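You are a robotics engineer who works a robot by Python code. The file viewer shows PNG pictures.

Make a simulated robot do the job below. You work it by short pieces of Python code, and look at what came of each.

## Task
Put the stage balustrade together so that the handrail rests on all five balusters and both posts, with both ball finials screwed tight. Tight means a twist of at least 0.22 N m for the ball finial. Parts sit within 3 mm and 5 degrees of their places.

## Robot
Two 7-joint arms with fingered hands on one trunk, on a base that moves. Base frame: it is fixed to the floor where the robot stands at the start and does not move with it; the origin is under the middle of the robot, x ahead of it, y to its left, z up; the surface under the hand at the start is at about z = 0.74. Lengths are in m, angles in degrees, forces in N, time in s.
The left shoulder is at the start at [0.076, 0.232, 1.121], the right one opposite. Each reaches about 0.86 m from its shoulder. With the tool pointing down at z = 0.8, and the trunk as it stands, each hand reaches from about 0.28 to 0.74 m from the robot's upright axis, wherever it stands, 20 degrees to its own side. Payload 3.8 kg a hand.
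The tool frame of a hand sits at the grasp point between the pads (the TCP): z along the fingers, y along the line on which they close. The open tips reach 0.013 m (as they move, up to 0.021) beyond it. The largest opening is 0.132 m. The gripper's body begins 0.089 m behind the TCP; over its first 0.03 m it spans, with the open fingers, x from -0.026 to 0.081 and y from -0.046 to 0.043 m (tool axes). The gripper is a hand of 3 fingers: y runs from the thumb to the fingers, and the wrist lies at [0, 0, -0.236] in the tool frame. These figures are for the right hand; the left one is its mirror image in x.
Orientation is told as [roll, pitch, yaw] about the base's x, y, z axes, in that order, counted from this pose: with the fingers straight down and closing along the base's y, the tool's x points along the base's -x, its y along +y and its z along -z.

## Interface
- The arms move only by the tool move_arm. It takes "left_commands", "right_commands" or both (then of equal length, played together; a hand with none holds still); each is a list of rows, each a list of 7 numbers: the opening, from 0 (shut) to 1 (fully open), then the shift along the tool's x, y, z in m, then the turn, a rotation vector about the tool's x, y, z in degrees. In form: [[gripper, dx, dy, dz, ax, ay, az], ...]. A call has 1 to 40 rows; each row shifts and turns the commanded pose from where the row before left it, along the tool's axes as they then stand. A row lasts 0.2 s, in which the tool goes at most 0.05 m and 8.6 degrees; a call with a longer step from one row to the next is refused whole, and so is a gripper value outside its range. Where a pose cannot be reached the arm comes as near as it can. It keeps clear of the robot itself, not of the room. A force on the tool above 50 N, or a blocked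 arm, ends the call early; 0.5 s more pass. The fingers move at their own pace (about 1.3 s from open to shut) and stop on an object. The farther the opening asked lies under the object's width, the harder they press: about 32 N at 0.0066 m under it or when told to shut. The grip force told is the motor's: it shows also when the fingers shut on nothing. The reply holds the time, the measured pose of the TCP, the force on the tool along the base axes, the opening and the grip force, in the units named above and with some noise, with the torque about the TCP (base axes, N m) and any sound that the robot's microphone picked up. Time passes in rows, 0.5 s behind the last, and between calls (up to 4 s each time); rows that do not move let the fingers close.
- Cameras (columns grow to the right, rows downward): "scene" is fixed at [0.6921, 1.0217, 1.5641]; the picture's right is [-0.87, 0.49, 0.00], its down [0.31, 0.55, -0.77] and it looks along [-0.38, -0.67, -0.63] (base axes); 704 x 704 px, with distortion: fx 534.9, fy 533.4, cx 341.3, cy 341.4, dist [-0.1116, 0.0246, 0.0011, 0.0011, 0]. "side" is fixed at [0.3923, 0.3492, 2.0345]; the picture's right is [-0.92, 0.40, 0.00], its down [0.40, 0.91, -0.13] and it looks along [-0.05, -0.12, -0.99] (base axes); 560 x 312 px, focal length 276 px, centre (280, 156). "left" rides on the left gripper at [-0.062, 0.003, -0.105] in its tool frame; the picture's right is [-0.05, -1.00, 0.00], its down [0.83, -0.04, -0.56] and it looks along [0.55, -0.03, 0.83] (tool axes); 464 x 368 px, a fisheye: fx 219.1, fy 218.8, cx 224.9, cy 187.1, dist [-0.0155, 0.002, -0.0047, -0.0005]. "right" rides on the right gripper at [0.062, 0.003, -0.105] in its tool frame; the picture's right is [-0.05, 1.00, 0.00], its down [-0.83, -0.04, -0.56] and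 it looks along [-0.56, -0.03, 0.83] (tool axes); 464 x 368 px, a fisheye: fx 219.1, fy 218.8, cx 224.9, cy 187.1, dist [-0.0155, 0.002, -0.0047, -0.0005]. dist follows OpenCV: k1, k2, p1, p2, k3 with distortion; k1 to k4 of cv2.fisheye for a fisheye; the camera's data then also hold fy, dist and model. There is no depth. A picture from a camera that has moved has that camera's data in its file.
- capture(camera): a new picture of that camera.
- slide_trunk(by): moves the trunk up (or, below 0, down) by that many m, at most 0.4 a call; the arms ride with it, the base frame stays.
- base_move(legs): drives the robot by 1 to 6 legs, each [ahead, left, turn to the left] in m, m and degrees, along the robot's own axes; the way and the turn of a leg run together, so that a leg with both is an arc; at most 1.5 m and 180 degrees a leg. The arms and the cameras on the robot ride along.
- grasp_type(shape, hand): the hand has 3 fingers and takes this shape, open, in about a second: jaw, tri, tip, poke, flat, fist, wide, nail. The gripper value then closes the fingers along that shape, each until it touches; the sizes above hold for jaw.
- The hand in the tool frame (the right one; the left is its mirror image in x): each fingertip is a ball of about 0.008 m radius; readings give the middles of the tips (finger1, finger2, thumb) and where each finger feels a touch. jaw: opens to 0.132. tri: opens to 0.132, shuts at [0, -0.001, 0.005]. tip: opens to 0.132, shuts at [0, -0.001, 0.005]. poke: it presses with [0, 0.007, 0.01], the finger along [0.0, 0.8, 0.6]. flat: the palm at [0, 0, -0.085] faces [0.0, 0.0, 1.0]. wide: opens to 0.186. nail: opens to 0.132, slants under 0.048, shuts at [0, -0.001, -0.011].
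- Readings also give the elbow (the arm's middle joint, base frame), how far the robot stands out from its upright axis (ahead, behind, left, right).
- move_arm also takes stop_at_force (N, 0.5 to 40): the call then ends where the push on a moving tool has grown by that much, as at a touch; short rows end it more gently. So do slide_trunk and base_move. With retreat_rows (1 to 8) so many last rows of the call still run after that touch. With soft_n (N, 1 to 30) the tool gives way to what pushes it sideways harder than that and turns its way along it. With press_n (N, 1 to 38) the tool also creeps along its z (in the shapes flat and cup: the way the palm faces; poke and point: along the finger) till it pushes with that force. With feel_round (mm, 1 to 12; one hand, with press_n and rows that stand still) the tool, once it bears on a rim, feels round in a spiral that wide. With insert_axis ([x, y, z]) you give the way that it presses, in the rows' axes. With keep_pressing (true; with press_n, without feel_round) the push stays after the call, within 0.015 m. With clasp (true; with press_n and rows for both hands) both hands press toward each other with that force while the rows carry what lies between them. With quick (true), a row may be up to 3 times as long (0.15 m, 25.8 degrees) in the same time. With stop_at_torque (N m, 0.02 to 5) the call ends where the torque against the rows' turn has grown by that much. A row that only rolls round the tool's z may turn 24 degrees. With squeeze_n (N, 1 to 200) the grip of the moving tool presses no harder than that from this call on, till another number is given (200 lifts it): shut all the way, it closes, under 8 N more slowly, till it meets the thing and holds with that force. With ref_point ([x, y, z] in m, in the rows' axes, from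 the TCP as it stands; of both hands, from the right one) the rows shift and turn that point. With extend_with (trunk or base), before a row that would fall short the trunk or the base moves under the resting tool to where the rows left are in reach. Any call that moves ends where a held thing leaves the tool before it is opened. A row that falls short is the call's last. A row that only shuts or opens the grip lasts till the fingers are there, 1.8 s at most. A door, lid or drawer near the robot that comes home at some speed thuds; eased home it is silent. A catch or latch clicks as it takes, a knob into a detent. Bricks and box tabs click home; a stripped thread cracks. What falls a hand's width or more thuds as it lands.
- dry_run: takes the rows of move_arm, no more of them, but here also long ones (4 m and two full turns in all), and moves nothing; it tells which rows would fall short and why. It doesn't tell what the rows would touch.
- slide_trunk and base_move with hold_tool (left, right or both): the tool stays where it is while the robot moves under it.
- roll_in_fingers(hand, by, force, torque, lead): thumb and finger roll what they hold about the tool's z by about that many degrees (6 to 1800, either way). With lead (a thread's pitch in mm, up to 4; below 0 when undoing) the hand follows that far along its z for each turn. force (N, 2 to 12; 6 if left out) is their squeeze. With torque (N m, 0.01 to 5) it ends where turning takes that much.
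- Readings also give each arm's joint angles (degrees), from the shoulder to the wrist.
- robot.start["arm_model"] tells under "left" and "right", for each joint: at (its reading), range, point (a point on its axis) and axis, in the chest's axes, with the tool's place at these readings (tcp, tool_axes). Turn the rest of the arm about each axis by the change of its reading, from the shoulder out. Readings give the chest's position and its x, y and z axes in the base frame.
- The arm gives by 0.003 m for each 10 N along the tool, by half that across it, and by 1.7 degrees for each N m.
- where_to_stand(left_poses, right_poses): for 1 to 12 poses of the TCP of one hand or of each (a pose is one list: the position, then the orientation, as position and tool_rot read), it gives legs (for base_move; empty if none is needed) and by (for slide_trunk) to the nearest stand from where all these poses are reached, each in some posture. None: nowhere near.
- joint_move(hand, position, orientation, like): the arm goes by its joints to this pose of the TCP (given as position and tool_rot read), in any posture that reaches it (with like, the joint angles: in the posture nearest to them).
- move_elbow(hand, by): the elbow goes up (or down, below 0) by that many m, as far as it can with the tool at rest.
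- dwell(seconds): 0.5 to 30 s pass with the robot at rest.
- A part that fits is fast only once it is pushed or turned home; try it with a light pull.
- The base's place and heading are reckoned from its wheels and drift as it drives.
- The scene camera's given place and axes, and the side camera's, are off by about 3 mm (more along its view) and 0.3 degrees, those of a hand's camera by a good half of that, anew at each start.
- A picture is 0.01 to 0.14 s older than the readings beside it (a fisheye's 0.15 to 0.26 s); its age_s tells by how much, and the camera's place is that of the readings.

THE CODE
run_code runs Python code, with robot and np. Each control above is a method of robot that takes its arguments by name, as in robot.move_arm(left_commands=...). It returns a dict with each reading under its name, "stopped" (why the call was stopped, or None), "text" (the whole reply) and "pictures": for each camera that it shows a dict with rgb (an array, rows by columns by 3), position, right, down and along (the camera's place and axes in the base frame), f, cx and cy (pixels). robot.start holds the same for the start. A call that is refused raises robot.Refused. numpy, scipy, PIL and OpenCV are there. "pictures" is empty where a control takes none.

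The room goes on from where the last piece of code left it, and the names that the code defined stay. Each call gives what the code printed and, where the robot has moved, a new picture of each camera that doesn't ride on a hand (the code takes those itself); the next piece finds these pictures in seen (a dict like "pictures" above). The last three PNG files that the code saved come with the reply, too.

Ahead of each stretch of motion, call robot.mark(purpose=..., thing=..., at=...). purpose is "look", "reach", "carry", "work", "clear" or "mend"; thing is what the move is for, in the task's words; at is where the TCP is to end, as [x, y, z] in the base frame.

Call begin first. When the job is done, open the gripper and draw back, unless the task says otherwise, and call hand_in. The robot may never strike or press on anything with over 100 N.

Request:
begin()

```text
The code runs in /workdir/runs/start0.
time: 0.0
left_position: [0.2648, 0.1517, 1.2263]
left_tool_rot: [-0.2, 0.1, 0.1]
left_wrist_force: [-0.9, -1.0, -0.5]
left_moment: [0.02, -0.03, -0.03]
left_opening: 0.1319
left_grip_force: 0.1
left_shape: jaw
left_fingertips: [[-0.0123, 0.074, 0.0051], [0.0121, 0.0739, 0.0054], [-0.0003, -0.0745, 0.0047]]
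left_joint angles: [148.3, 70.7, -55.9, 111.7, -34.7, 115.2, 4.3]
left_elbow: [0.268, 0.4091, 1.3134]
right_position: [0.2945, -0.0724, 1.1009]
right_tool_rot: [0.0, -0.1, 0.0]
right_wrist_force: [-0.2, -1.2, 0.9]
right_moment: [0.01, -0.01, -0.01]
right_opening: 0.1316
right_grip_force: 0.0
right_shape: jaw
right_fingertips: [[0.0121, 0.0745, 0.0048], [-0.0112, 0.0732, 0.0044], [-0.0002, -0.0741, 0.0032]]
right_joint angles: [119.2, 46.5, -38.2, 122.6, -56.0, 115.2, -155.8]
right_elbow: [0.381, -0.3218, 1.1962]
trunk travel left (down, up): [-0.4, 0.082]
robot x, y, heading: [-0.0013, -0.0003, 0.1]
stands out: [0.455, 0.28, 0.482, 0.392]
chest position: [0.0335, 0.0011, 1.1019]
chest axes: [[0.9148, 0.0, -0.4039], [0.0, 1.0, 0.0], [0.4039, 0.0, 0.9148]]
at 0 s; pictures: scene, side
```

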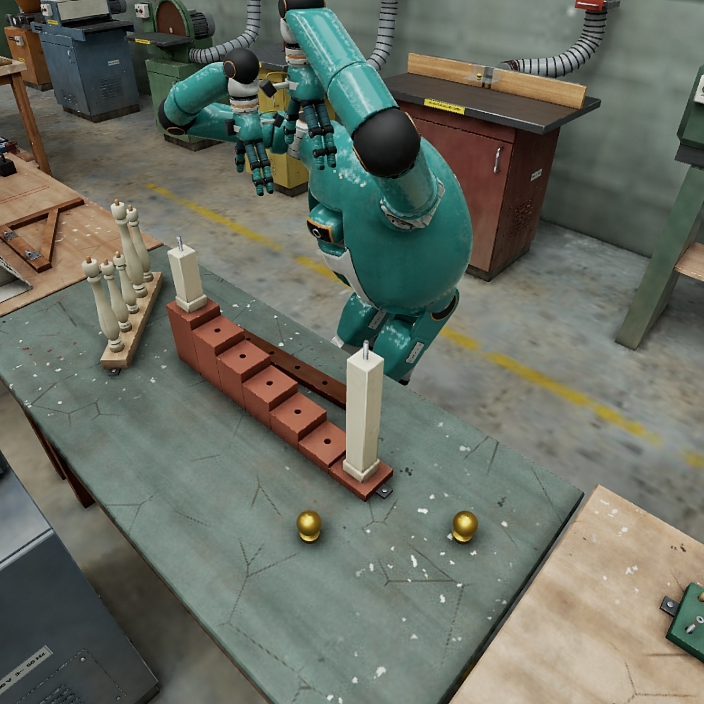

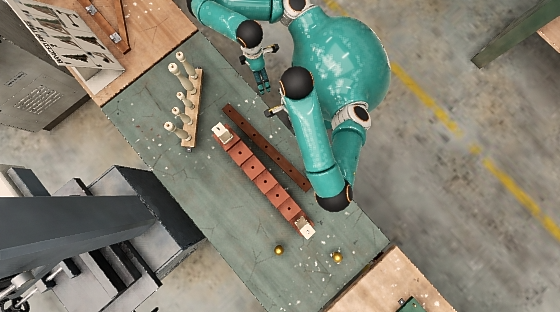

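```python
import numpy as np, cv2
from PIL import Image
print(robot.start.keys())
for k,v in robot.start['pictures'].items():
    print(k,{a:(b if a!='rgb' else b.shape) for a,b in v.items()})
print(robot.start['arm_model'])
P0=robot.start['pictures']
def save(img,name,box=None,s=1):
    im=Image.fromarray(img)
    if box: im=im.crop(box)
    im=im.resize((int(im.width*s),int(im.height*s)),Image.LANCZOS)
    im.save(name)
save(P0['scene']['rgb'],'a.png',(60,180,420,540),3.5)
save(P0['side']['rgb'],'b.png',(130,30,380,280),5)
l=robot.capture(camera='left'); r=robot.capture(camera='right')
print(l.keys()); print({a:(b if a!='rgb' else b.shape) for a,b in l['pictures']['left'].items()})
save(np.hstack([l['pictures']['left']['rgb'],r['pictures']['right']['rgb']]),'c.png',None,2)
```

```text
dict_keys(['stopped', 'text', 'time', 'left_position', 'left_tool_rot', 'left_wrist_force', 'left_moment', 'left_opening', 'left_grip_force', 'left_shape', 'left_fingertips', 'left_joint angles', 'left_elbow', 'right_position', 'right_tool_rot', 'right_wrist_force', 'right_moment', 'right_opening', 'right_grip_force', 'right_shape', 'right_fingertips', 'right_joint angles', 'right_elbow', 'trunk travel left (down, up)', 'robot x, y, heading', 'stands out', 'chest position', 'chest axes', 'pictures', 'arm_model'])
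scene {'position': array([0.6921, 1.0217, 1.5641]), 'right': array([-0.8702,  0.4927,  0.    ]), 'down': array([ 0.3115,  0.5502, -0.7747]), 'along': array([-0.3817, -0.6742, -0.6323]), 'f': 534.9, 'cx': 341.3, 'cy': 341.4, 'fy': 533.4, 'dist': array([-0.1116,  0.0246,  0.0011,  0.0011,  0.    ]), 'model': 'radial', 'age_s': 0.033, 'rgb': (704, 704, 3)}
right {'position': array([ 0.2335, -0.0686,  1.204 ]), 'right': array([0.0514, 0.9986, 0.0019]), 'down': array([ 0.8303, -0.0438,  0.5557]), 'along': array([ 0.555 , -0.027 , -0.8314]), 'f': 219.1, 'cx': 224.9, 'cy': 187.1, 'fy': 218.8, 'dist': array([-0.0155,  0.002 , -0.0047, -0.0005]), 'model': 'fisheye', 'age_s': 0.214, 'rgb': (368, 464, 3)}
left {'position': array([0.3269, 0.1528, 1.3295]), 'right': array([ 5.210e-02, -9.986e-01,  3.000e-04]), 'down': array([-0.8302, -0.0431,  0.5557]), 'along': array([-0.555 , -0.0292, -0.8314]), 'f': 219.1, 'cx': 224.9, 'cy': 187.1, 'fy': 218.8, 'dist': array([-0.0155,  0.002 , -0.0047, -0.0005]), 'model': 'fisheye', 'age_s': 0.21, 'rgb': (368, 464, 3)}
side {'position': array([0.3923, 0.3492, 2.0345]), 'right': array([-0.9152,  0.403 ,  0.    ]), 'down': array([ 0.3995,  0.9072, -0.1315]), 'along': array([-0.053 , -0.1203, -0.9913]), 'f': 276.2, 'cx': 280.0, 'cy': 156.0, 'age_s': 0.049, 'rgb': (312, 560, 3)}
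{'left': {'at': [148.26, 70.71, -55.86, 111.67, -34.73, 115.16, 4.27], 'range': [[-66.0, 170.0], [-23.0, 147.0], [-147.0, 147.0], [2.0, 144.0], [-164.0, 164.0], [-115.0, 115.0], [-172.0, 172.0]], 'point': [[0.02, 0.1739, 0.0], [0.0307, 0.2318, 0.0361], [0.061, 0.2916, 0.1058], [0.1278, 0.4098, 0.2884], [0.1128, 0.333, 0.3502], [0.0655, 0.1505, 0.4238], [0.0877, 0.1504, 0.3734]], 'axis': [[0.0, -0.9553, -0.2955], [-0.8504, -0.1555, 0.5026], [-0.3128, -0.6187, -0.7207], [0.9413, -0.3035, -0.148], [0.2336, 0.9019, -0.3633], [0.9124, -0.0742, 0.4024], [-0.4034, 0.0017, 0.915]], 'slides': [False, False, False, False, False, False, False], 'tcp': [0.1608, 0.1501, 0.2075], 'tool_axes': [[-0.915, -0.0002, -0.4034], [0.0005, 1.0, -0.0016], [0.4034, -0.0017, -0.915]]}, 'right': {'at': [119.25, 46.45, -38.17, 122.64, -56.02, 115.16, -155.76], 'range': [[-66.0, 170.0], [-23.0, 147.0], [-147.0, 147.0], [2.0, 144.0], [-164.0, 164.0], [-115.0, 115.0], [-172.0, 172.0]], 'point': [[0.02, -0.1739, 0.0], [0.0378, -0.2339, 0.029], [0.1114, -0.2669, 0.0824], [0.2796, -0.3214, 0.2257], [0.2479, -0.2391, 0.2723], [0.1443, -0.0722, 0.3207], [0.1666, -0.0721, 0.2704]], 'axis': [[0.0, -0.9553, 0.2955], [0.4886, -0.2578, -0.8336], [0.7612, -0.3411, 0.5516], [-0.6373, -0.5513, 0.5385], [-0.512, 0.8251, 0.2389], [-0.8338, -0.4105, -0.3691], [0.4046, 0.0005, -0.9145]], 'slides': [False, False, False, False, False, False, False], 'tcp': [0.2399, -0.0721, 0.1045], 'tool_axes': [[-0.9145, 0.0001, -0.4046], [-0.0001, 1.0, 0.0004], [0.4046, 0.0005, -0.9145]]}}
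dict_keys(['stopped', 'text', 'taken', 'pictures'])
{'position': array([0.3269, 0.1528, 1.3295]), 'right': array([ 5.210e-02, -9.986e-01,  3.000e-04]), 'down': array([-0.8302, -0.0431,  0.5557]), 'along': array([-0.555 , -0.0292, -0.8314]), 'f': 219.1, 'cx': 224.9, 'cy': 187.1, 'fy': 218.8, 'dist': array([-0.0155,  0.002 , -0.0047, -0.0005]), 'model': 'fisheye', 'age_s': 0.21, 'rgb': (368, 464, 3)}
at 0 s; pictures: a.png, b.png, c.png
```

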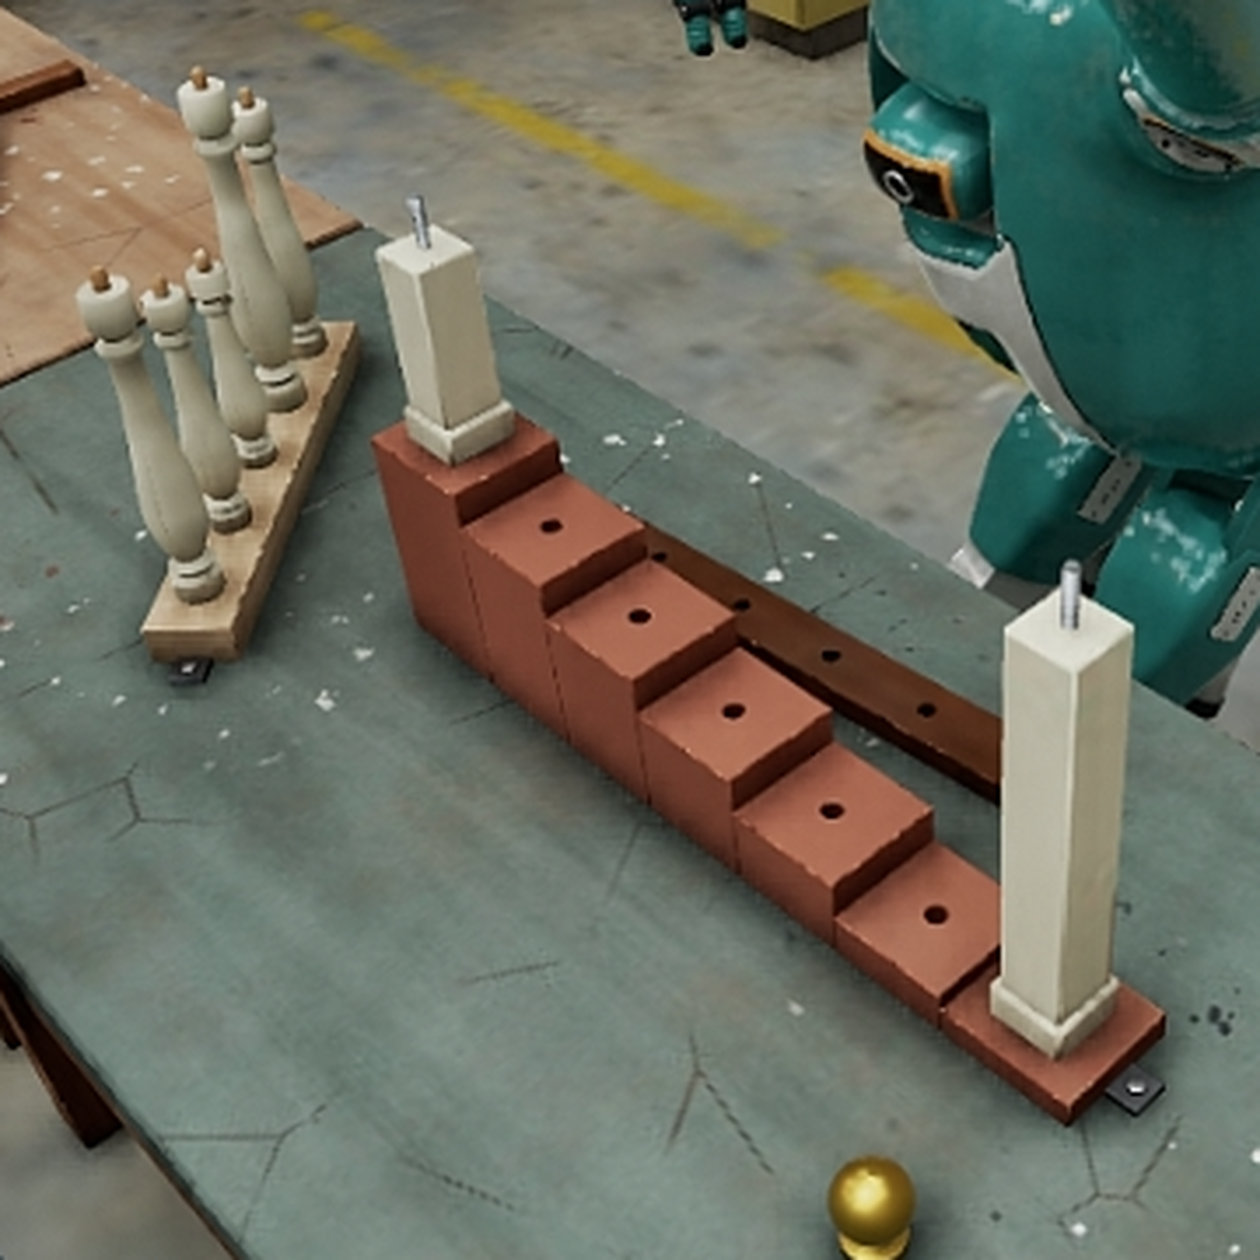

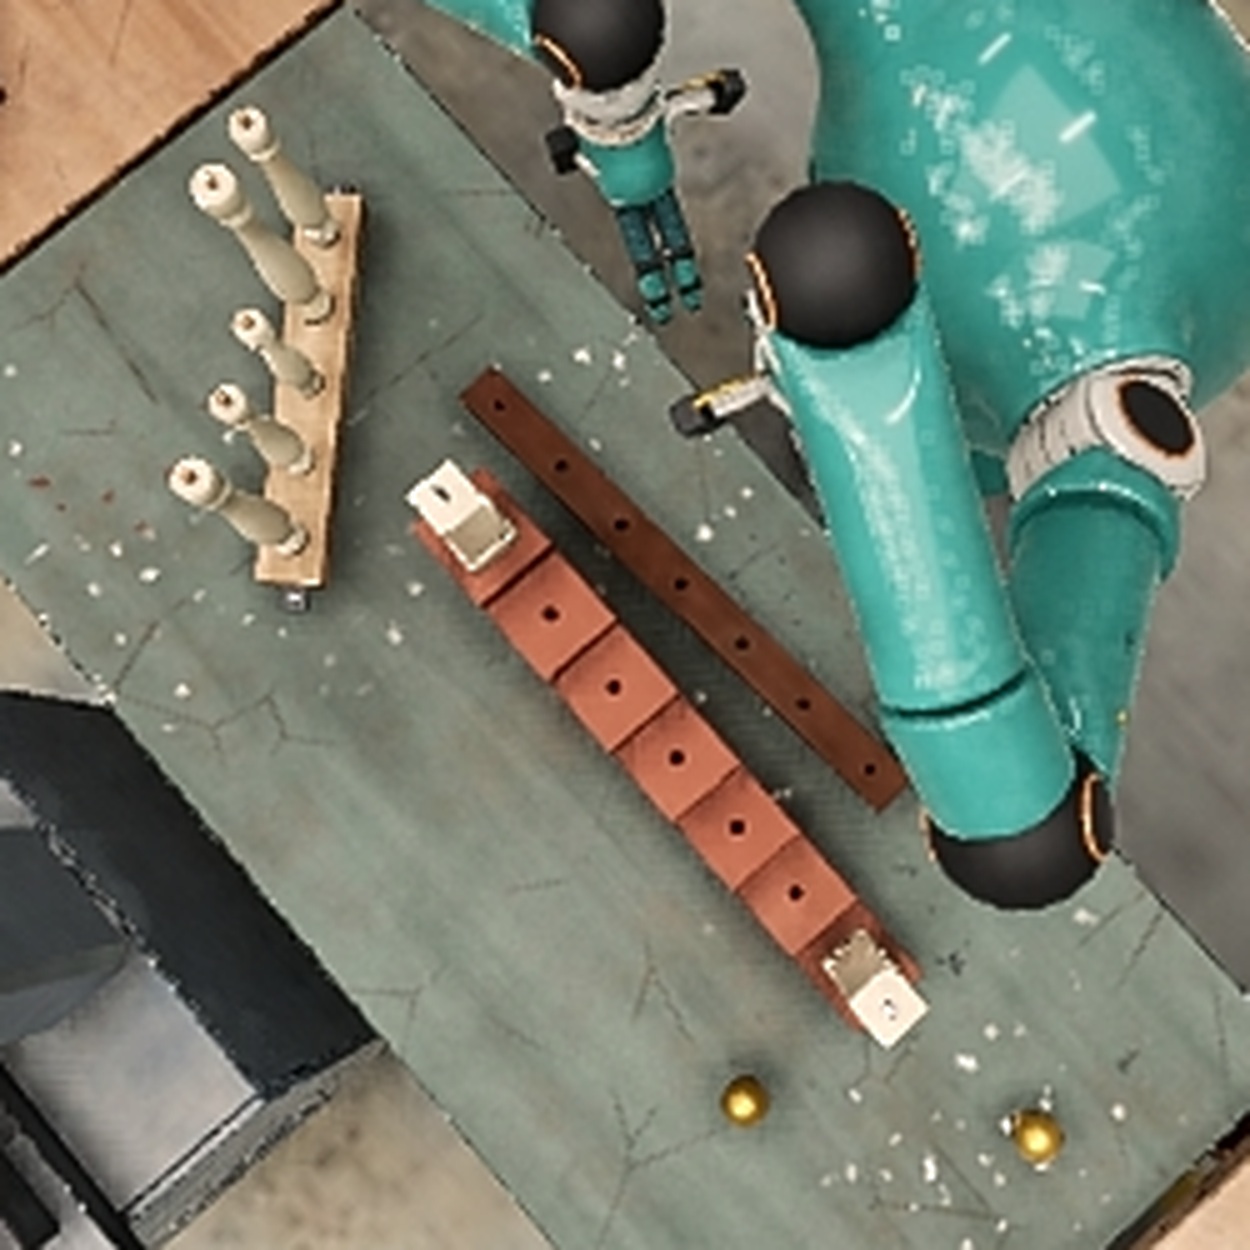

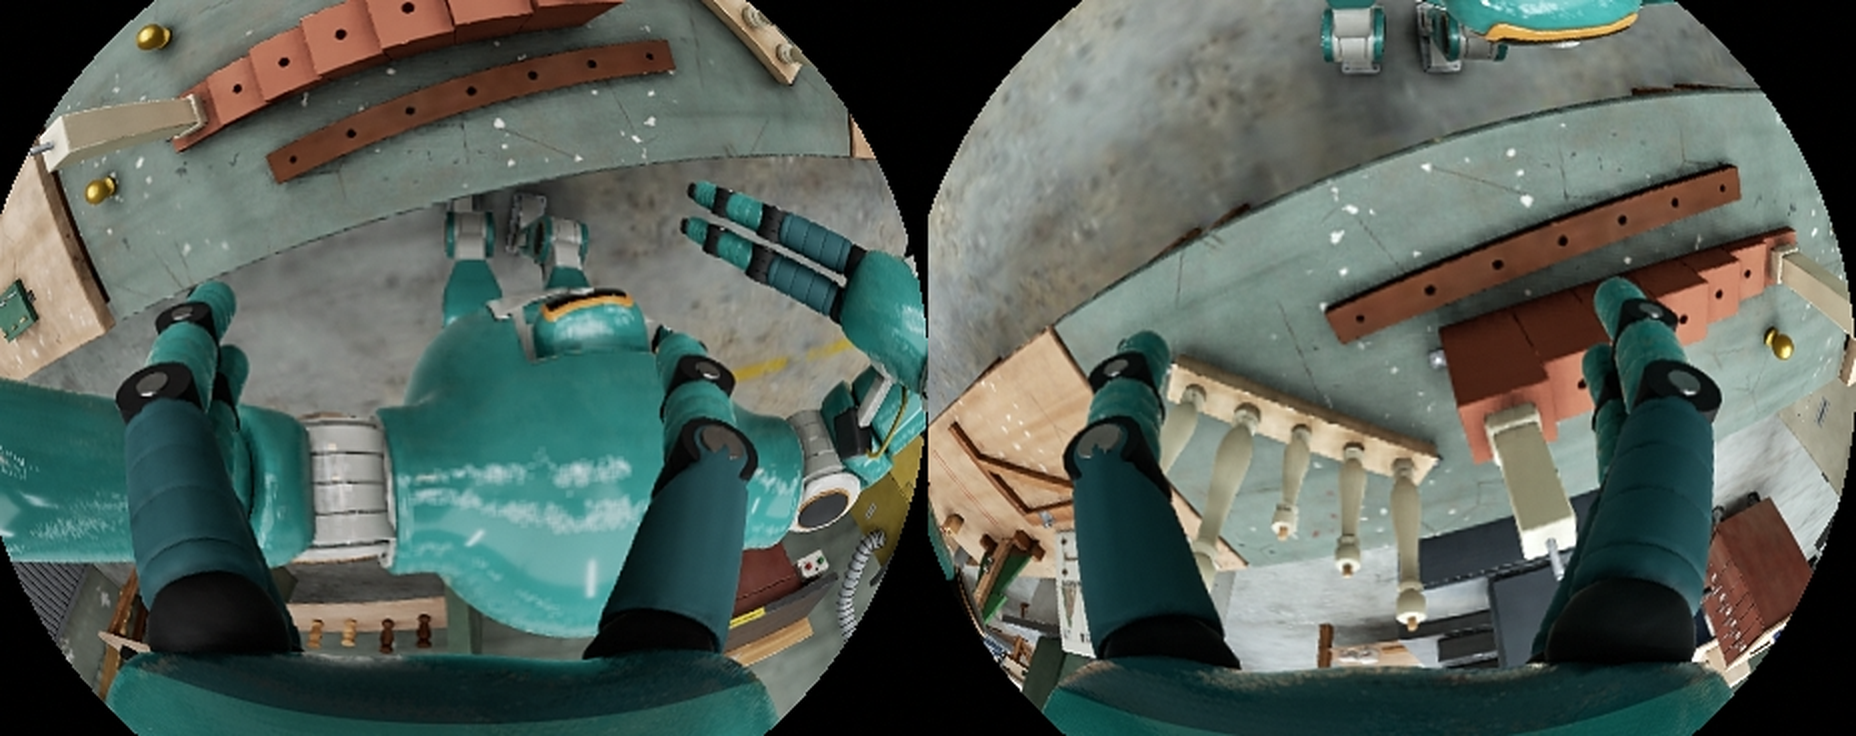

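```python
from PIL import ImageDraw
from scipy.spatial.transform import Rotation as Rot
from scipy.optimize import least_squares
def camR(c):
    R=np.array([c['right'],c['down'],c['along']],float)
    u,s,vt=np.linalg.svd(R); return u@vt
def proj(c,X):
    X=np.atleast_2d(np.array(X,float)); p=(X-c['position'])@camR(c).T
    fy=c.get('fy',c['f'])
    if c.get('model')=='fisheye':
        r=np.hypot(p[:,0],p[:,1]); th=np.arctan2(r,p[:,2]); k=c['dist']
        td=th*(1+k[0]*th**2+k[1]*th**4+k[2]*th**6+k[3]*th**8)
        x=p[:,0]/r*td; y=p[:,1]/r*td
    else:
        x=p[:,0]/p[:,2]; y=p[:,1]/p[:,2]
        if c.get('model')=='radial':
            k1,k2,p1,p2,k3=c['dist']; r2=x*x+y*y; f=1+k1*r2+k2*r2**2+k3*r2**3
            x,y=x*f+2*p1*x*y+p2*(r2+2*x*x), y*f+p1*(r2+2*y*y)+2*p2*x*y
    return np.stack([c['f']*x+c['cx'],fy*y+c['cy']],1)
def ray(c,uv):
    fy=c.get('fy',c['f']); x=(uv[0]-c['cx'])/c['f']; y=(uv[1]-c['cy'])/fy
    if c.get('model')=='fisheye':
        td=np.hypot(x,y); th=td; k=c['dist']
        for i in range(30): th=td/(1+k[0]*th**2+k[1]*th**4+k[2]*th**6+k[3]*th**8)
        d=np.array([x/td*np.sin(th),y/td*np.sin(th),np.cos(th)])
    else:
        if c.get('model')=='radial':
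            k1,k2,p1,p2,k3=c['dist']; x0,y0=x,y
            for i in range(30):
                r2=x*x+y*y; f=1+k1*r2+k2*r2**2+k3*r2**3
                x,y=(x0-2*p1*x*y-p2*(r2+2*x*x))/f,(y0-p1*(r2+2*y*y)-2*p2*x*y)/f
        d=np.array([x,y,1.]); d/=np.linalg.norm(d)
    return camR(c).T@d
def onz(c,uv,z):
    d=ray(c,uv); return c['position']+d*(z-c['position'][2])/d[2]
def tri(obs):
    A=np.zeros((3,3)); b=np.zeros(3)
    for c,uv in obs:
        d=ray(c,uv); M=np.eye(3)-np.outer(d,d); A+=M; b+=M@c['position']
    X=np.linalg.solve(A,b)
    return X,[np.round(proj(c,X)[0]-uv,1) for c,uv in obs]
def cap(name,n=4):
    ps=[robot.capture(camera=name)['pictures'][name] for i in range(n)]
    c=dict(ps[-1]); c['rgb']=np.mean([p['rgb'] for p in ps],0).round().astype(np.uint8)
    for k in ('position','right','down','along'): c[k]=np.mean([p[k] for p in ps],0)
    return c
def crop(c,box,s,pts=None,grid=10,gain=1.0):
    # pixel centre (u,v) -> ((u-x0+.5)*s,(v-y0+.5)*s)
    x0,y0,x1,y1=[int(round(b)) for b in box]
    im=Image.fromarray(np.clip(c['rgb']*gain,0,255).astype(np.uint8)).crop((x0,y0,x1,y1)).resize((int((x1-x0)*s),int((y1-y0)*s)),Image.BICUBIC)
    d=ImageDraw.Draw(im)
    if grid:
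        for u in range((x0//grid+1)*grid,x1,grid):
            X=(u-x0+.5)*s; d.line([X,0,X,8],fill=(255,255,0)); d.text((X-8,9),str(u),fill=(255,255,0))
        for v in range((y0//grid+1)*grid,y1,grid):
            Y=(v-y0+.5)*s; d.line([0,Y,8,Y],fill=(255,255,0)); d.text((10,Y-5),str(v),fill=(255,255,0))
    if pts is not None:
        for u,v in pts:
            X=(u-x0+.5)*s;Y=(v-y0+.5)*s; d.ellipse([X-1.5,Y-1.5,X+1.5,Y+1.5],fill=(0,255,255))
    return im
def hcat(ims):
    W=sum(i.width for i in ims);H=max(i.height for i in ims); o=Image.new('RGB',(W,H));x=0
    for i in ims:o.paste(i,(x,0));x+=i.width
    return o
def vcat(ims):
    W=max(i.width for i in ims);H=sum(i.height for i in ims); o=Image.new('RGB',(W,H));y=0
    for i in ims:o.paste(i,(0,y));y+=i.height
    return o
C0={k:cap(k,8) for k in ('scene','side','left','right')}
crop(C0['scene'],(70,190,220,385),7).save('a.png')
crop(C0['right'],(100,160,330,330),6).save('b.png')
crop(C0['scene'],(280,330,500,560),6).save('c.png')
```

```text
at 0 s; pictures: a.png, b.png, c.png
```

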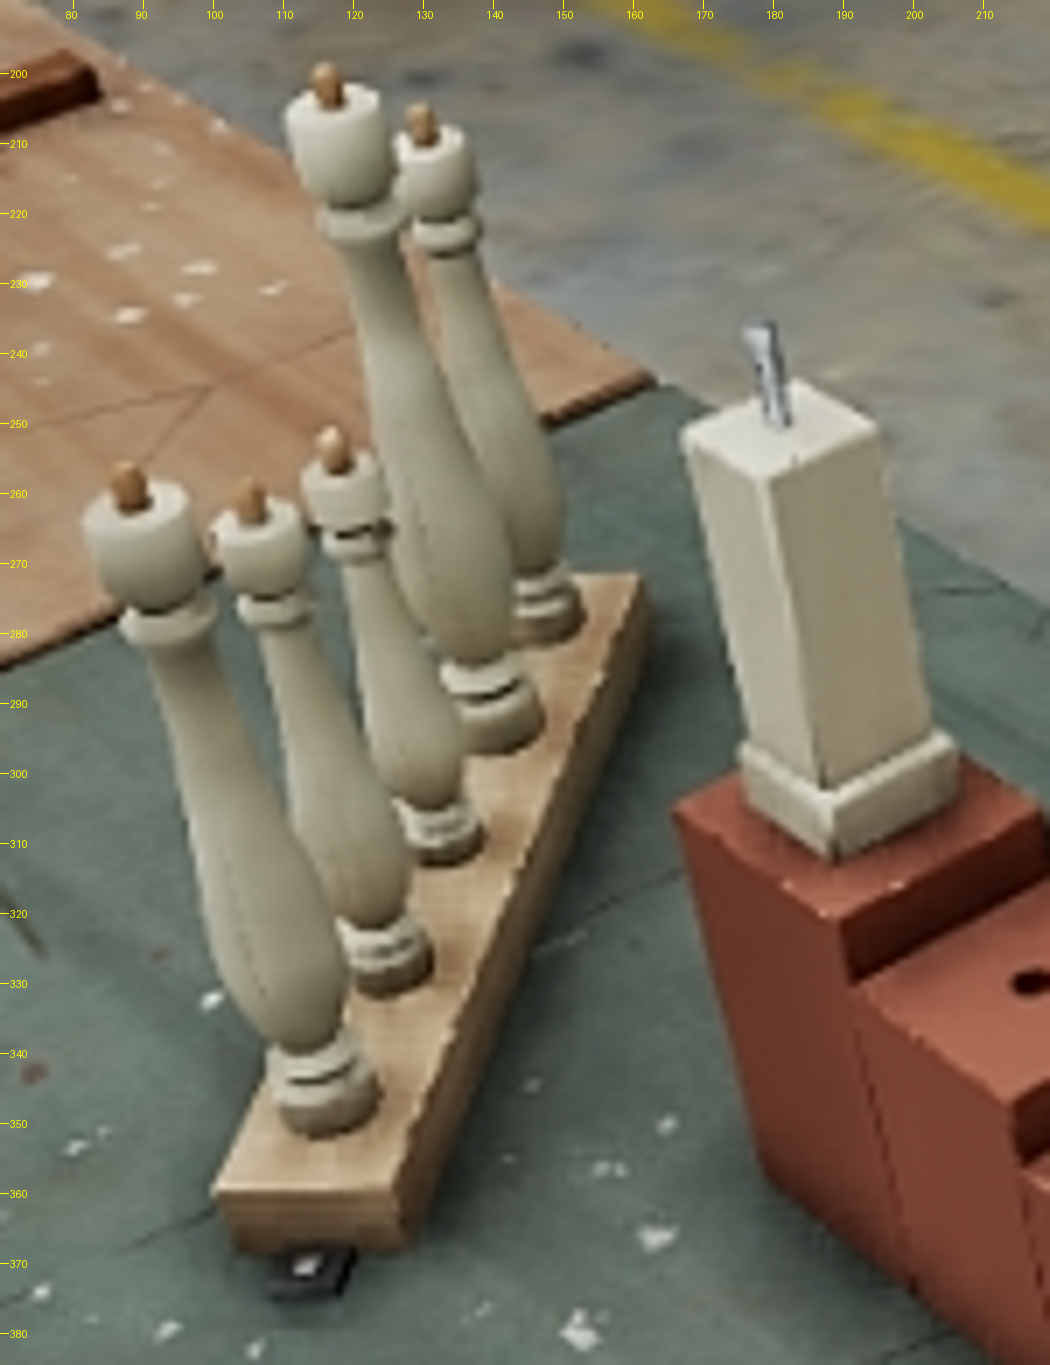

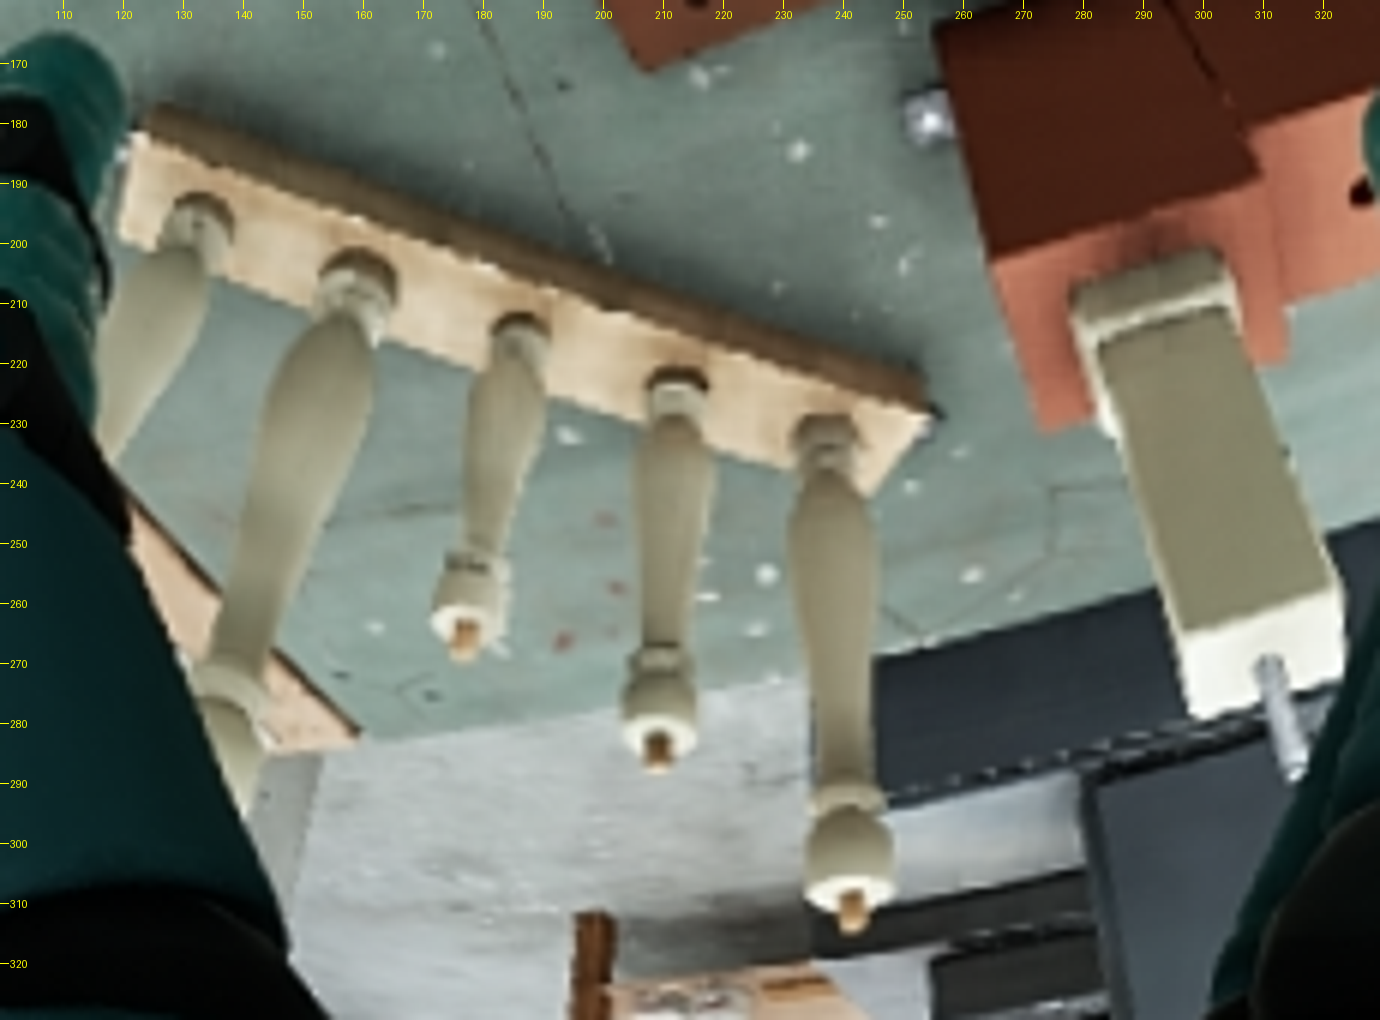

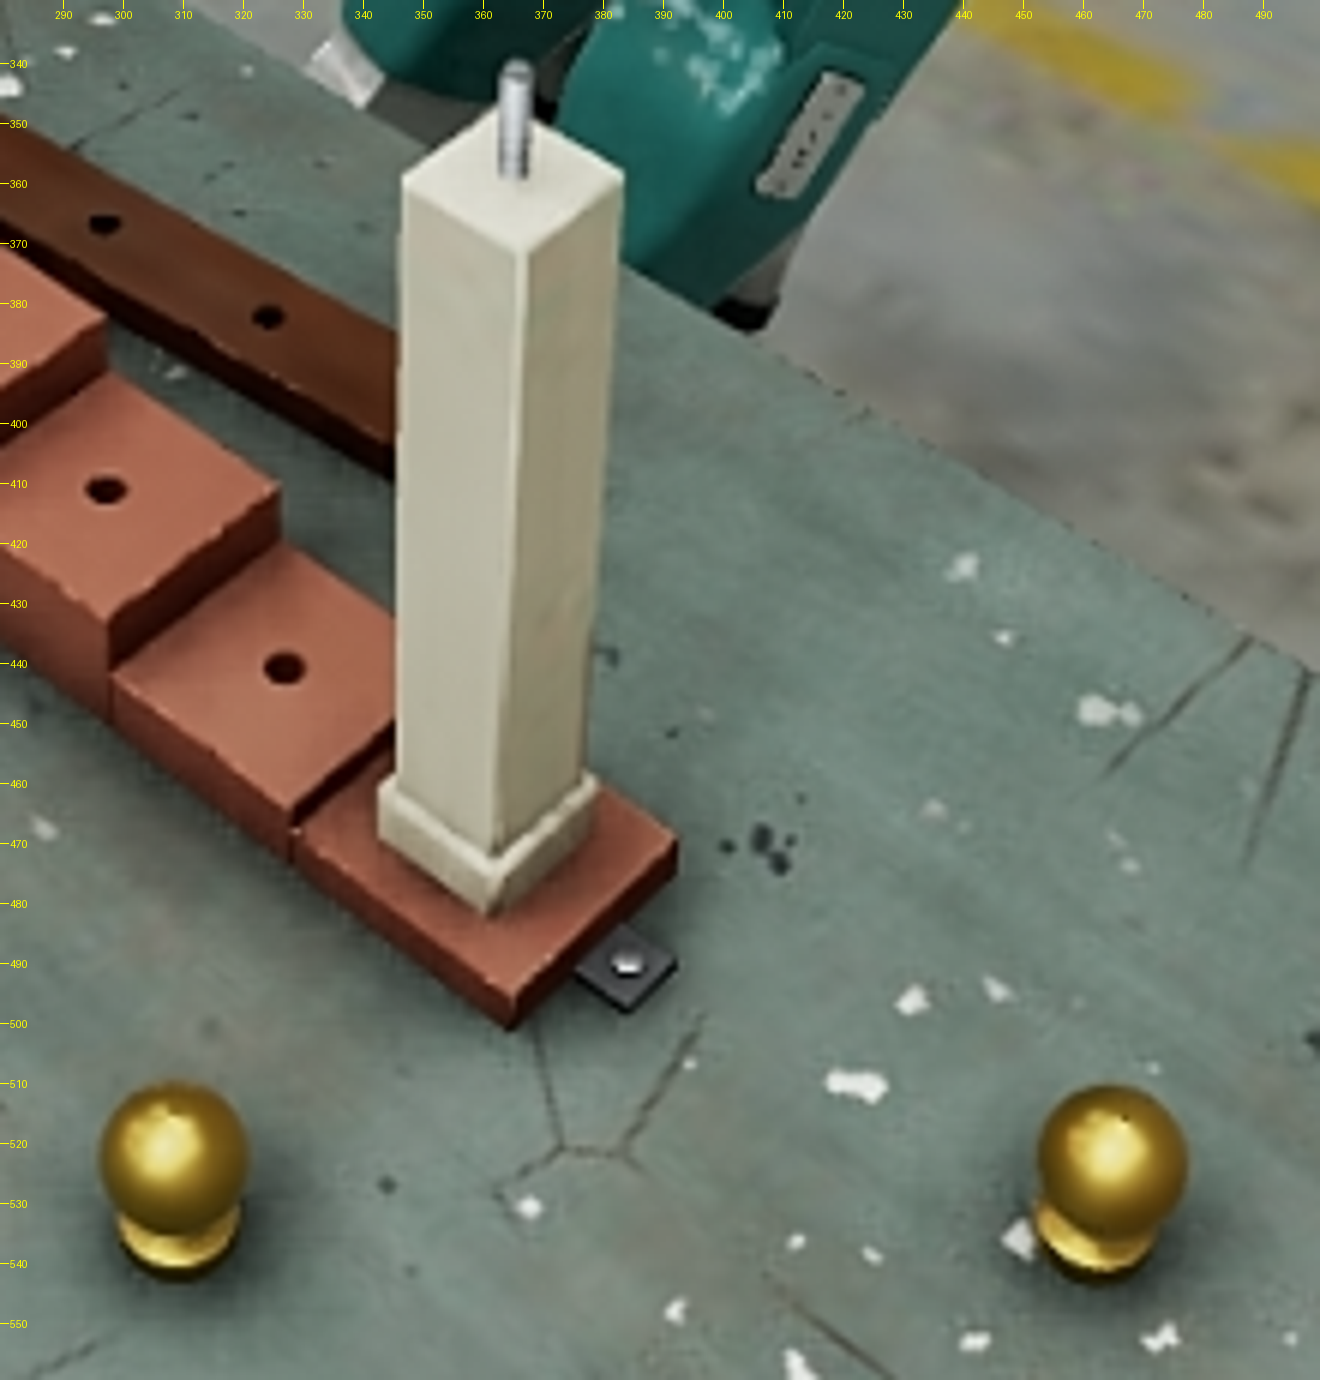

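```python
def blob(c,uv,r=4,dark=True,it=3):
    g=c['rgb'].astype(float); g=g[:,:,0] if dark else g.mean(2)
    u,v=uv
    for i in range(it):
        x0,y0=int(round(u)),int(round(v)); R=int(np.ceil(r))+1
        ys,xs=np.mgrid[y0-R:y0+R+1,x0-R:x0+R+1]; p=g[ys,xs]; dd=np.hypot(xs-u,ys-v)
        m=dd<=r; ring=(dd>r-1)&(dd<=r+0.7); bg=np.median(p[ring])
        w=(bg-p if dark else p-bg)*m; w=np.clip(w-0.2*w.max(),0,None)
        u,v=(w*xs).sum()/w.sum(),(w*ys).sum()/w.sum()
    return np.array([u,v])
sa=lambda x,y:(60+x/3.5-.5,180+y/3.5-.5)
sb=lambda x,y:(130+x/5-.5,30+y/5-.5)
sl=lambda x,y:(x/2-.5,y/2-.5)
sr=lambda x,y:(x/2-464-.5,y/2-.5)
OBS={}
def add(name,cam,uv,r=None,dark=True):
    OBS.setdefault(name,{})[cam]=blob(C0[cam],uv,r,dark) if r else np.array(uv,float)
for i,p in enumerate([(551,526),(639,616),(734,711),(831,811),(935,914)]): add(f'h{i+1}','scene',sa(*p),6)
for i,p in enumerate([(550,613),(613,687),(676,757),(737,827),(795,892)]): add(f'h{i+1}','side',sb(*p),3.5)
for i,p in zip((2,3,4,5),[(408,8),(341,34),(284,62),(237,89)]):
    if i>2: add(f'h{i}','left',sl(*p),4.5)
for i,p in zip((3,4,5),[(1683,319),(1719,294),(1747,274)]): add(f'h{i}','right',sr(*p),4)
for i,p in enumerate([(499,405),(561,465),(621,524),(681,584),(741,643),(803,704),(870,769)]): add(f'r{i}','side',sb(*p),3)
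for i,p in enumerate([(650,57),(592,64),(533,75),(471,91),(410,111),(351,133),(293,159)]): add(f'r{i}','left',sl(*p),4)
for i,p in enumerate([(1360,318),(1430,290),(1497,265),(1562,241),(1622,220),(1675,203),(1722,188)]): add(f'r{i}','right',sr(*p),4)
for i,p in zip((2,3,4,5),[(660,556),(741,605),(831,656),(926,710)]):
    if i>2: add(f'r{i}','scene',sa(*p),4.5)
for n,o in OBS.items():
    X,res=tri([(C0[k],uv) for k,uv in o.items()]); print(n,X.round(4),dict(zip(o,res)))
crop(C0['side'],(155,40,245,155),10).save('a.png')
crop(C0['side'],(265,195,355,275),10).save('b.png')
hcat([crop(C0['left'],(5,0,125,120),7),crop(C0['right'],(380,100,464,220),7)]).save('c.png')
```

```text
h1 [0.4829 0.1238 0.8738] {'scene': array([ 1.1, -0. ]), 'side': array([-0.5,  0. ])}
h2 [0.459  0.2001 0.8491] {'scene': array([ 0.9, -0. ]), 'side': array([-0.4,  0. ])}
h3 [0.4327 0.2754 0.8196] {'scene': array([1.6, 1. ]), 'side': array([-0.1, -0.2]), 'left': array([ 1.7, -0.8]), 'right': array([1.1, 0.6])}
h4 [0.4081 0.3528 0.7974] {'scene': array([2.1, 0.2]), 'side': array([ 0.1, -0.1]), 'left': array([ 0.5, -0.7]), 'right': array([-0.2,  1. ])}
h5 [0.384  0.4281 0.7729] {'scene': array([ 1.7, -0.2]), 'side': array([0.1, 0. ]), 'left': array([ 0.4, -0.4]), 'right': array([-0.2,  0.8])}
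r0 [ 0.4567 -0.1019  0.7524] {'side': array([0.4, 0.4]), 'left': array([ 0.3, -0. ]), 'right': array([-0.6,  0.4])}
r1 [ 0.4244 -0.0217  0.7558] {'side': array([0.5, 0.4]), 'left': array([0.6, 0. ]), 'right': array([-0.6,  0.6])}
r2 [0.3945 0.0537 0.7582] {'side': array([0.5, 0.4]), 'left': array([0.6, 0.1]), 'right': array([-0.4,  0.7])}
r3 [0.3661 0.1271 0.7635] {'side': array([ 0.3, -0. ]), 'left': array([ 1. , -0.4]), 'right': array([-0.1,  1.7]), 'scene': array([1.9, 0.4])}
r4 [0.3366 0.2009 0.7637] {'side': array([ 0.2, -0.1]), 'left': array([ 0.8, -0.4]), 'right': array([-0.1,  1.5]), 'scene': array([1.9, 0.2])}
r5 [0.3073 0.2748 0.7638] {'side': array([ 0.2, -0.2]), 'left': array([ 0.6, -0.4]), 'right': array([-0.1,  1.4]), 'scene': array([1.7, 0.1])}
r6 [0.2753 0.355  0.7617] {'side': array([ 0.4, -0. ]), 'left': array([ 0.2, -0. ]), 'right': array([-0.1,  0.5])}
at 0 s; pictures: a.png, b.png, c.png
```

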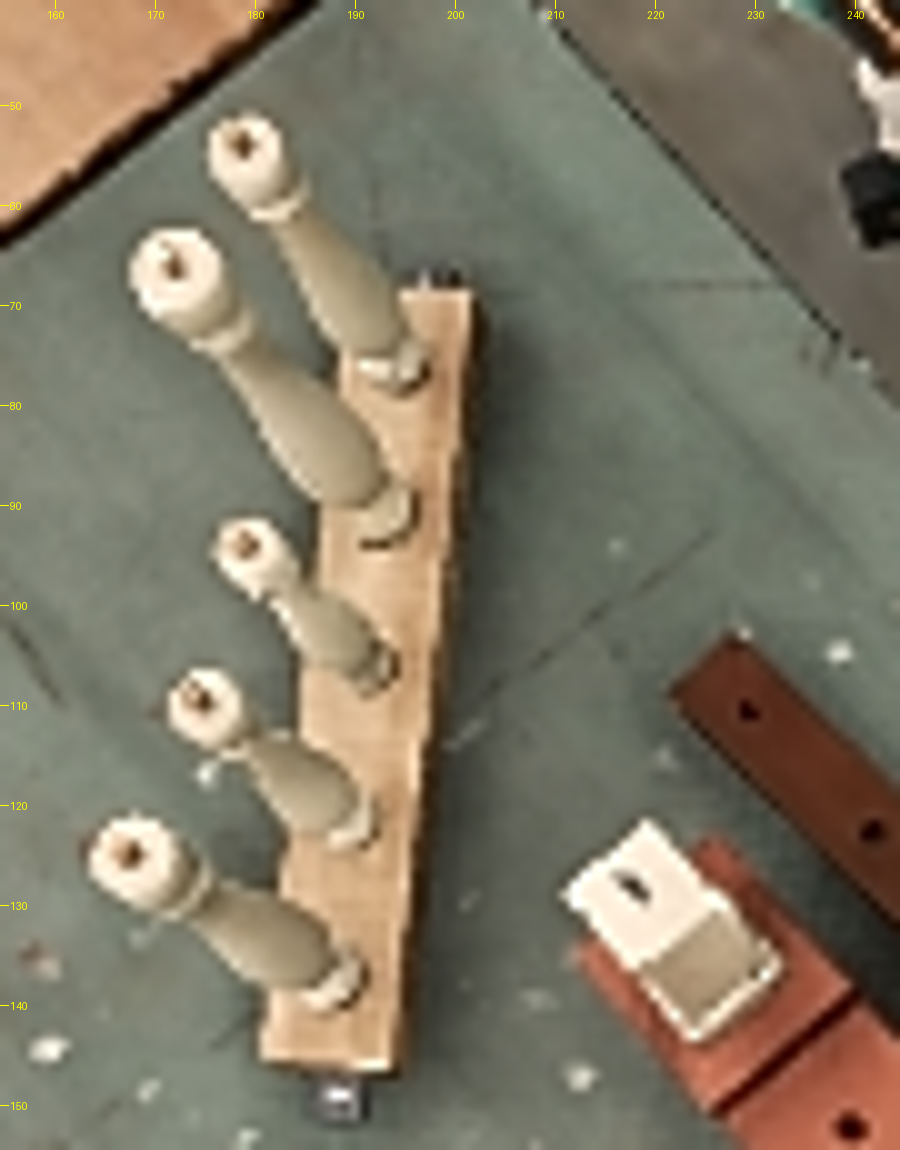

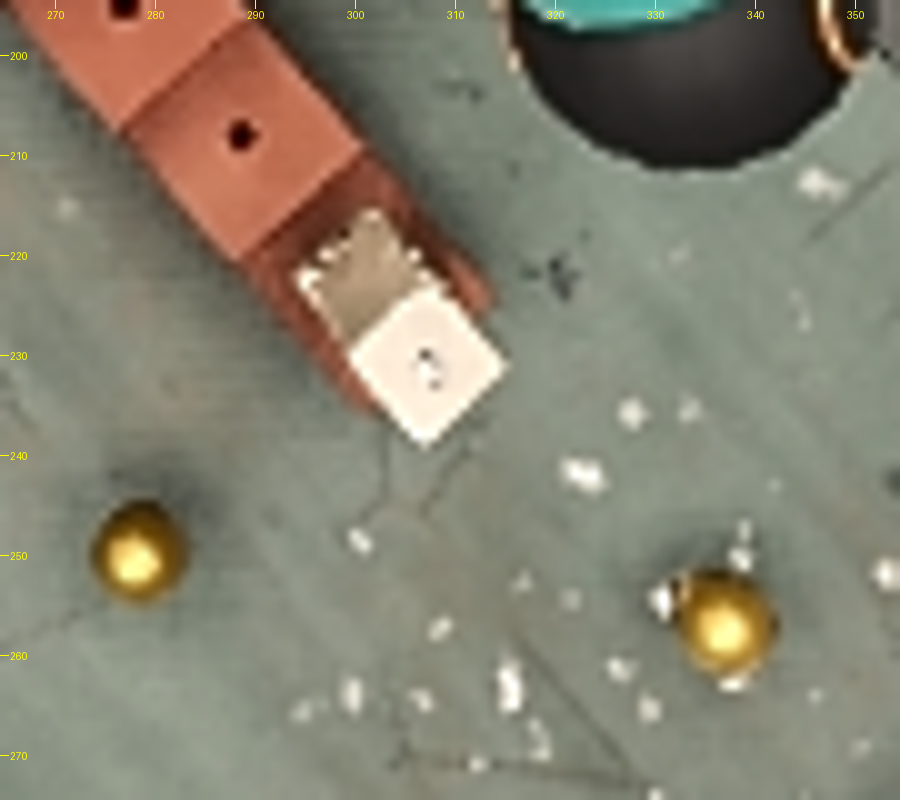

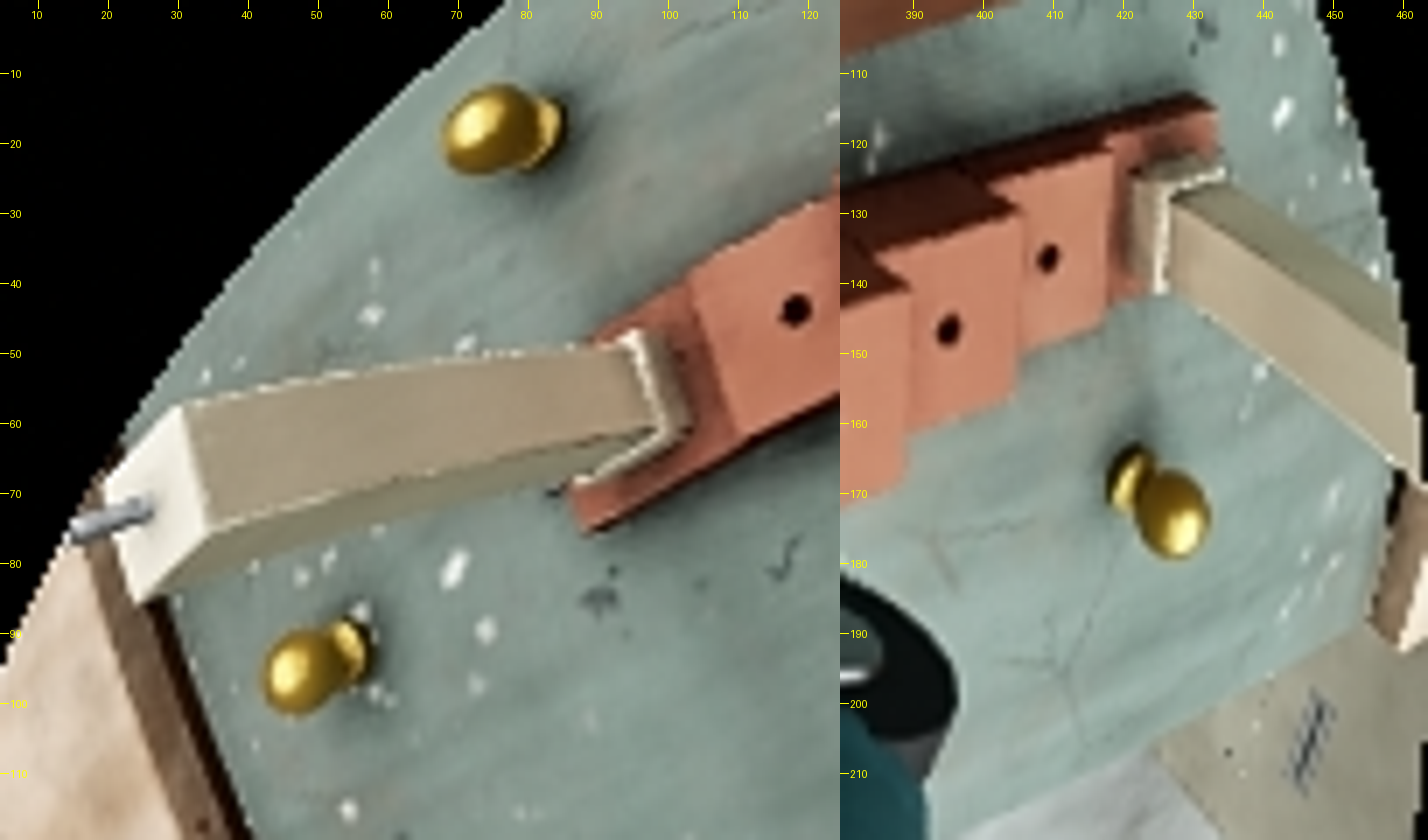

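```python
def cc(x0,y0,s): return lambda x,y:(x0+x/s-.5,y0+y/s-.5)
f=cc(70,190,7)
for n,t,s in [('A',(126,470),(133,505)),('B',(249,486),(255,517)),('C',(331,433),(338,467)),('D',(325,70),(332,102)),('E',(420,108),(427,139)),('s0',(758,328),(779,423))]:
    add(n+'t','scene',f(*t)); add(n+'s','scene',f(*s))
f=cc(280,330,6); add('s6t','scene',f(517,68)); add('s6s','scene',f(514,174)); add('f1','scene',f(174,1156)); add('f2','scene',f(1112,1160))
f=cc(100,160,6)
for n,t,s in [('A',(853,926),(850,895)),('B',(657,765),(659,737)),('C',(463,652),(467,624)),('s0',(1297,772),(1268,662))]:
    add(n+'t','right',f(*t)); add(n+'s','right',f(*s))
f=cc(155,40,10)
for n,s in [('A',(133,857)),('B',(205,705)),('C',(248,552)),('D',(176,270)),('E',(246,153)),('s0',(642,893))]: add(n+'s','side',f(*s))
f=cc(265,195,10); add('s6s','side',f(428,364)); add('f1','side',f(139,555)); add('f2','side',f(727,624))
f=cc(5,0,7); add('s6t','left',f(75,529)); add('s6s','left',f(147,510)); add('f1','left',f(488,130)); add('f2','left',f(302,672))
f=cc(380,100,7); add('f1','right',f(1172-840,514))
# rectified table views
def rect(c,z,xr=(0.05,0.9),yr=(-0.35,0.85),res=0.001):
    xs=np.arange(xr[1],xr[0],-res); ys=np.arange(yr[1],yr[0],-res)
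    Y,X=np.meshgrid(ys,xs); uv=proj(c,np.stack([X.ravel(),Y.ravel(),np.full(X.size,z)],1)).reshape(*X.shape,2).astype(np.float32)
    return cv2.remap(c['rgb'],uv[...,0],uv[...,1],cv2.INTER_CUBIC)
R0={k:rect(C0[k],0.74) for k in C0}
Image.fromarray(np.vstack([np.hstack([R0['scene'],R0['side']]),np.hstack([R0['left'],R0['right']])])).save('a.png')
for n,o in OBS.items():
    if len(o)>1 and n[0] not in 'hr':
        X,res=tri([(C0[k],uv) for k,uv in o.items()]); print(n,X.round(4),dict(zip(o,res)))
```

```text
At [ 0.6833 -0.0573  1.0185] {'scene': array([1. , 1.3]), 'right': array([-0.6,  1.3])}
As [ 0.6829 -0.0575  1.0059] {'scene': array([1.9, 1.4]), 'right': array([-0.4,  1.3]), 'side': array([-0.5, -0.1])}
Bt [ 0.648  -0.1248  0.9677] {'scene': array([1.2, 1.3]), 'right': array([-0.7,  1.5])}
Bs [ 0.6477 -0.1242  0.9559] {'scene': array([1.9, 1.5]), 'right': array([-0.6,  1.6]), 'side': array([-0.4, -0.1])}
Ct [ 0.6141 -0.1922  0.9428] {'scene': array([1.5, 1.7]), 'right': array([-1.1,  2.1])}
Cs [ 0.6139 -0.1911  0.9298] {'scene': array([2. , 1.8]), 'right': array([-0.4,  1.9]), 'side': array([-0.5, -0.4])}
Ds [ 0.5799 -0.2538  1.036 ] {'scene': array([1.5, 0.2]), 'side': array([-0.9,  0. ])}
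Es [ 0.5453 -0.3181  0.9876] {'scene': array([1.3, 0.1]), 'side': array([-0.8,  0. ])}
s0t [0.5091 0.0448 1.0639] {'scene': array([1.3, 1.1]), 'right': array([-0.9,  2. ])}
s0s [0.5068 0.0435 1.0324] {'scene': array([2. , 0.8]), 'right': array([-1.5,  2.2]), 'side': array([-0.2,  0.3])}
s6t [0.3568 0.5044 1.0633] {'scene': array([ 0.5, -0.2]), 'left': array([ 0.1, -0.5])}
s6s [0.3577 0.5094 1.0322] {'scene': array([1.6, 0.1]), 'side': array([-0.1, -0.4]), 'left': array([-0.2, -1.1])}
f1 [0.4976 0.5737 0.7812] {'scene': array([1.7, 0.3]), 'side': array([ 0.2, -0.3]), 'left': array([ 0.3, -0.5]), 'right': array([-0.1,  0.7])}
f2 [0.2759 0.7028 0.7818] {'scene': array([0.6, 0.2]), 'side': array([-0.1, -0.3]), 'left': array([-0.2, -0.1])}
at 0 s; pictures: none, as the robot has not moved
```

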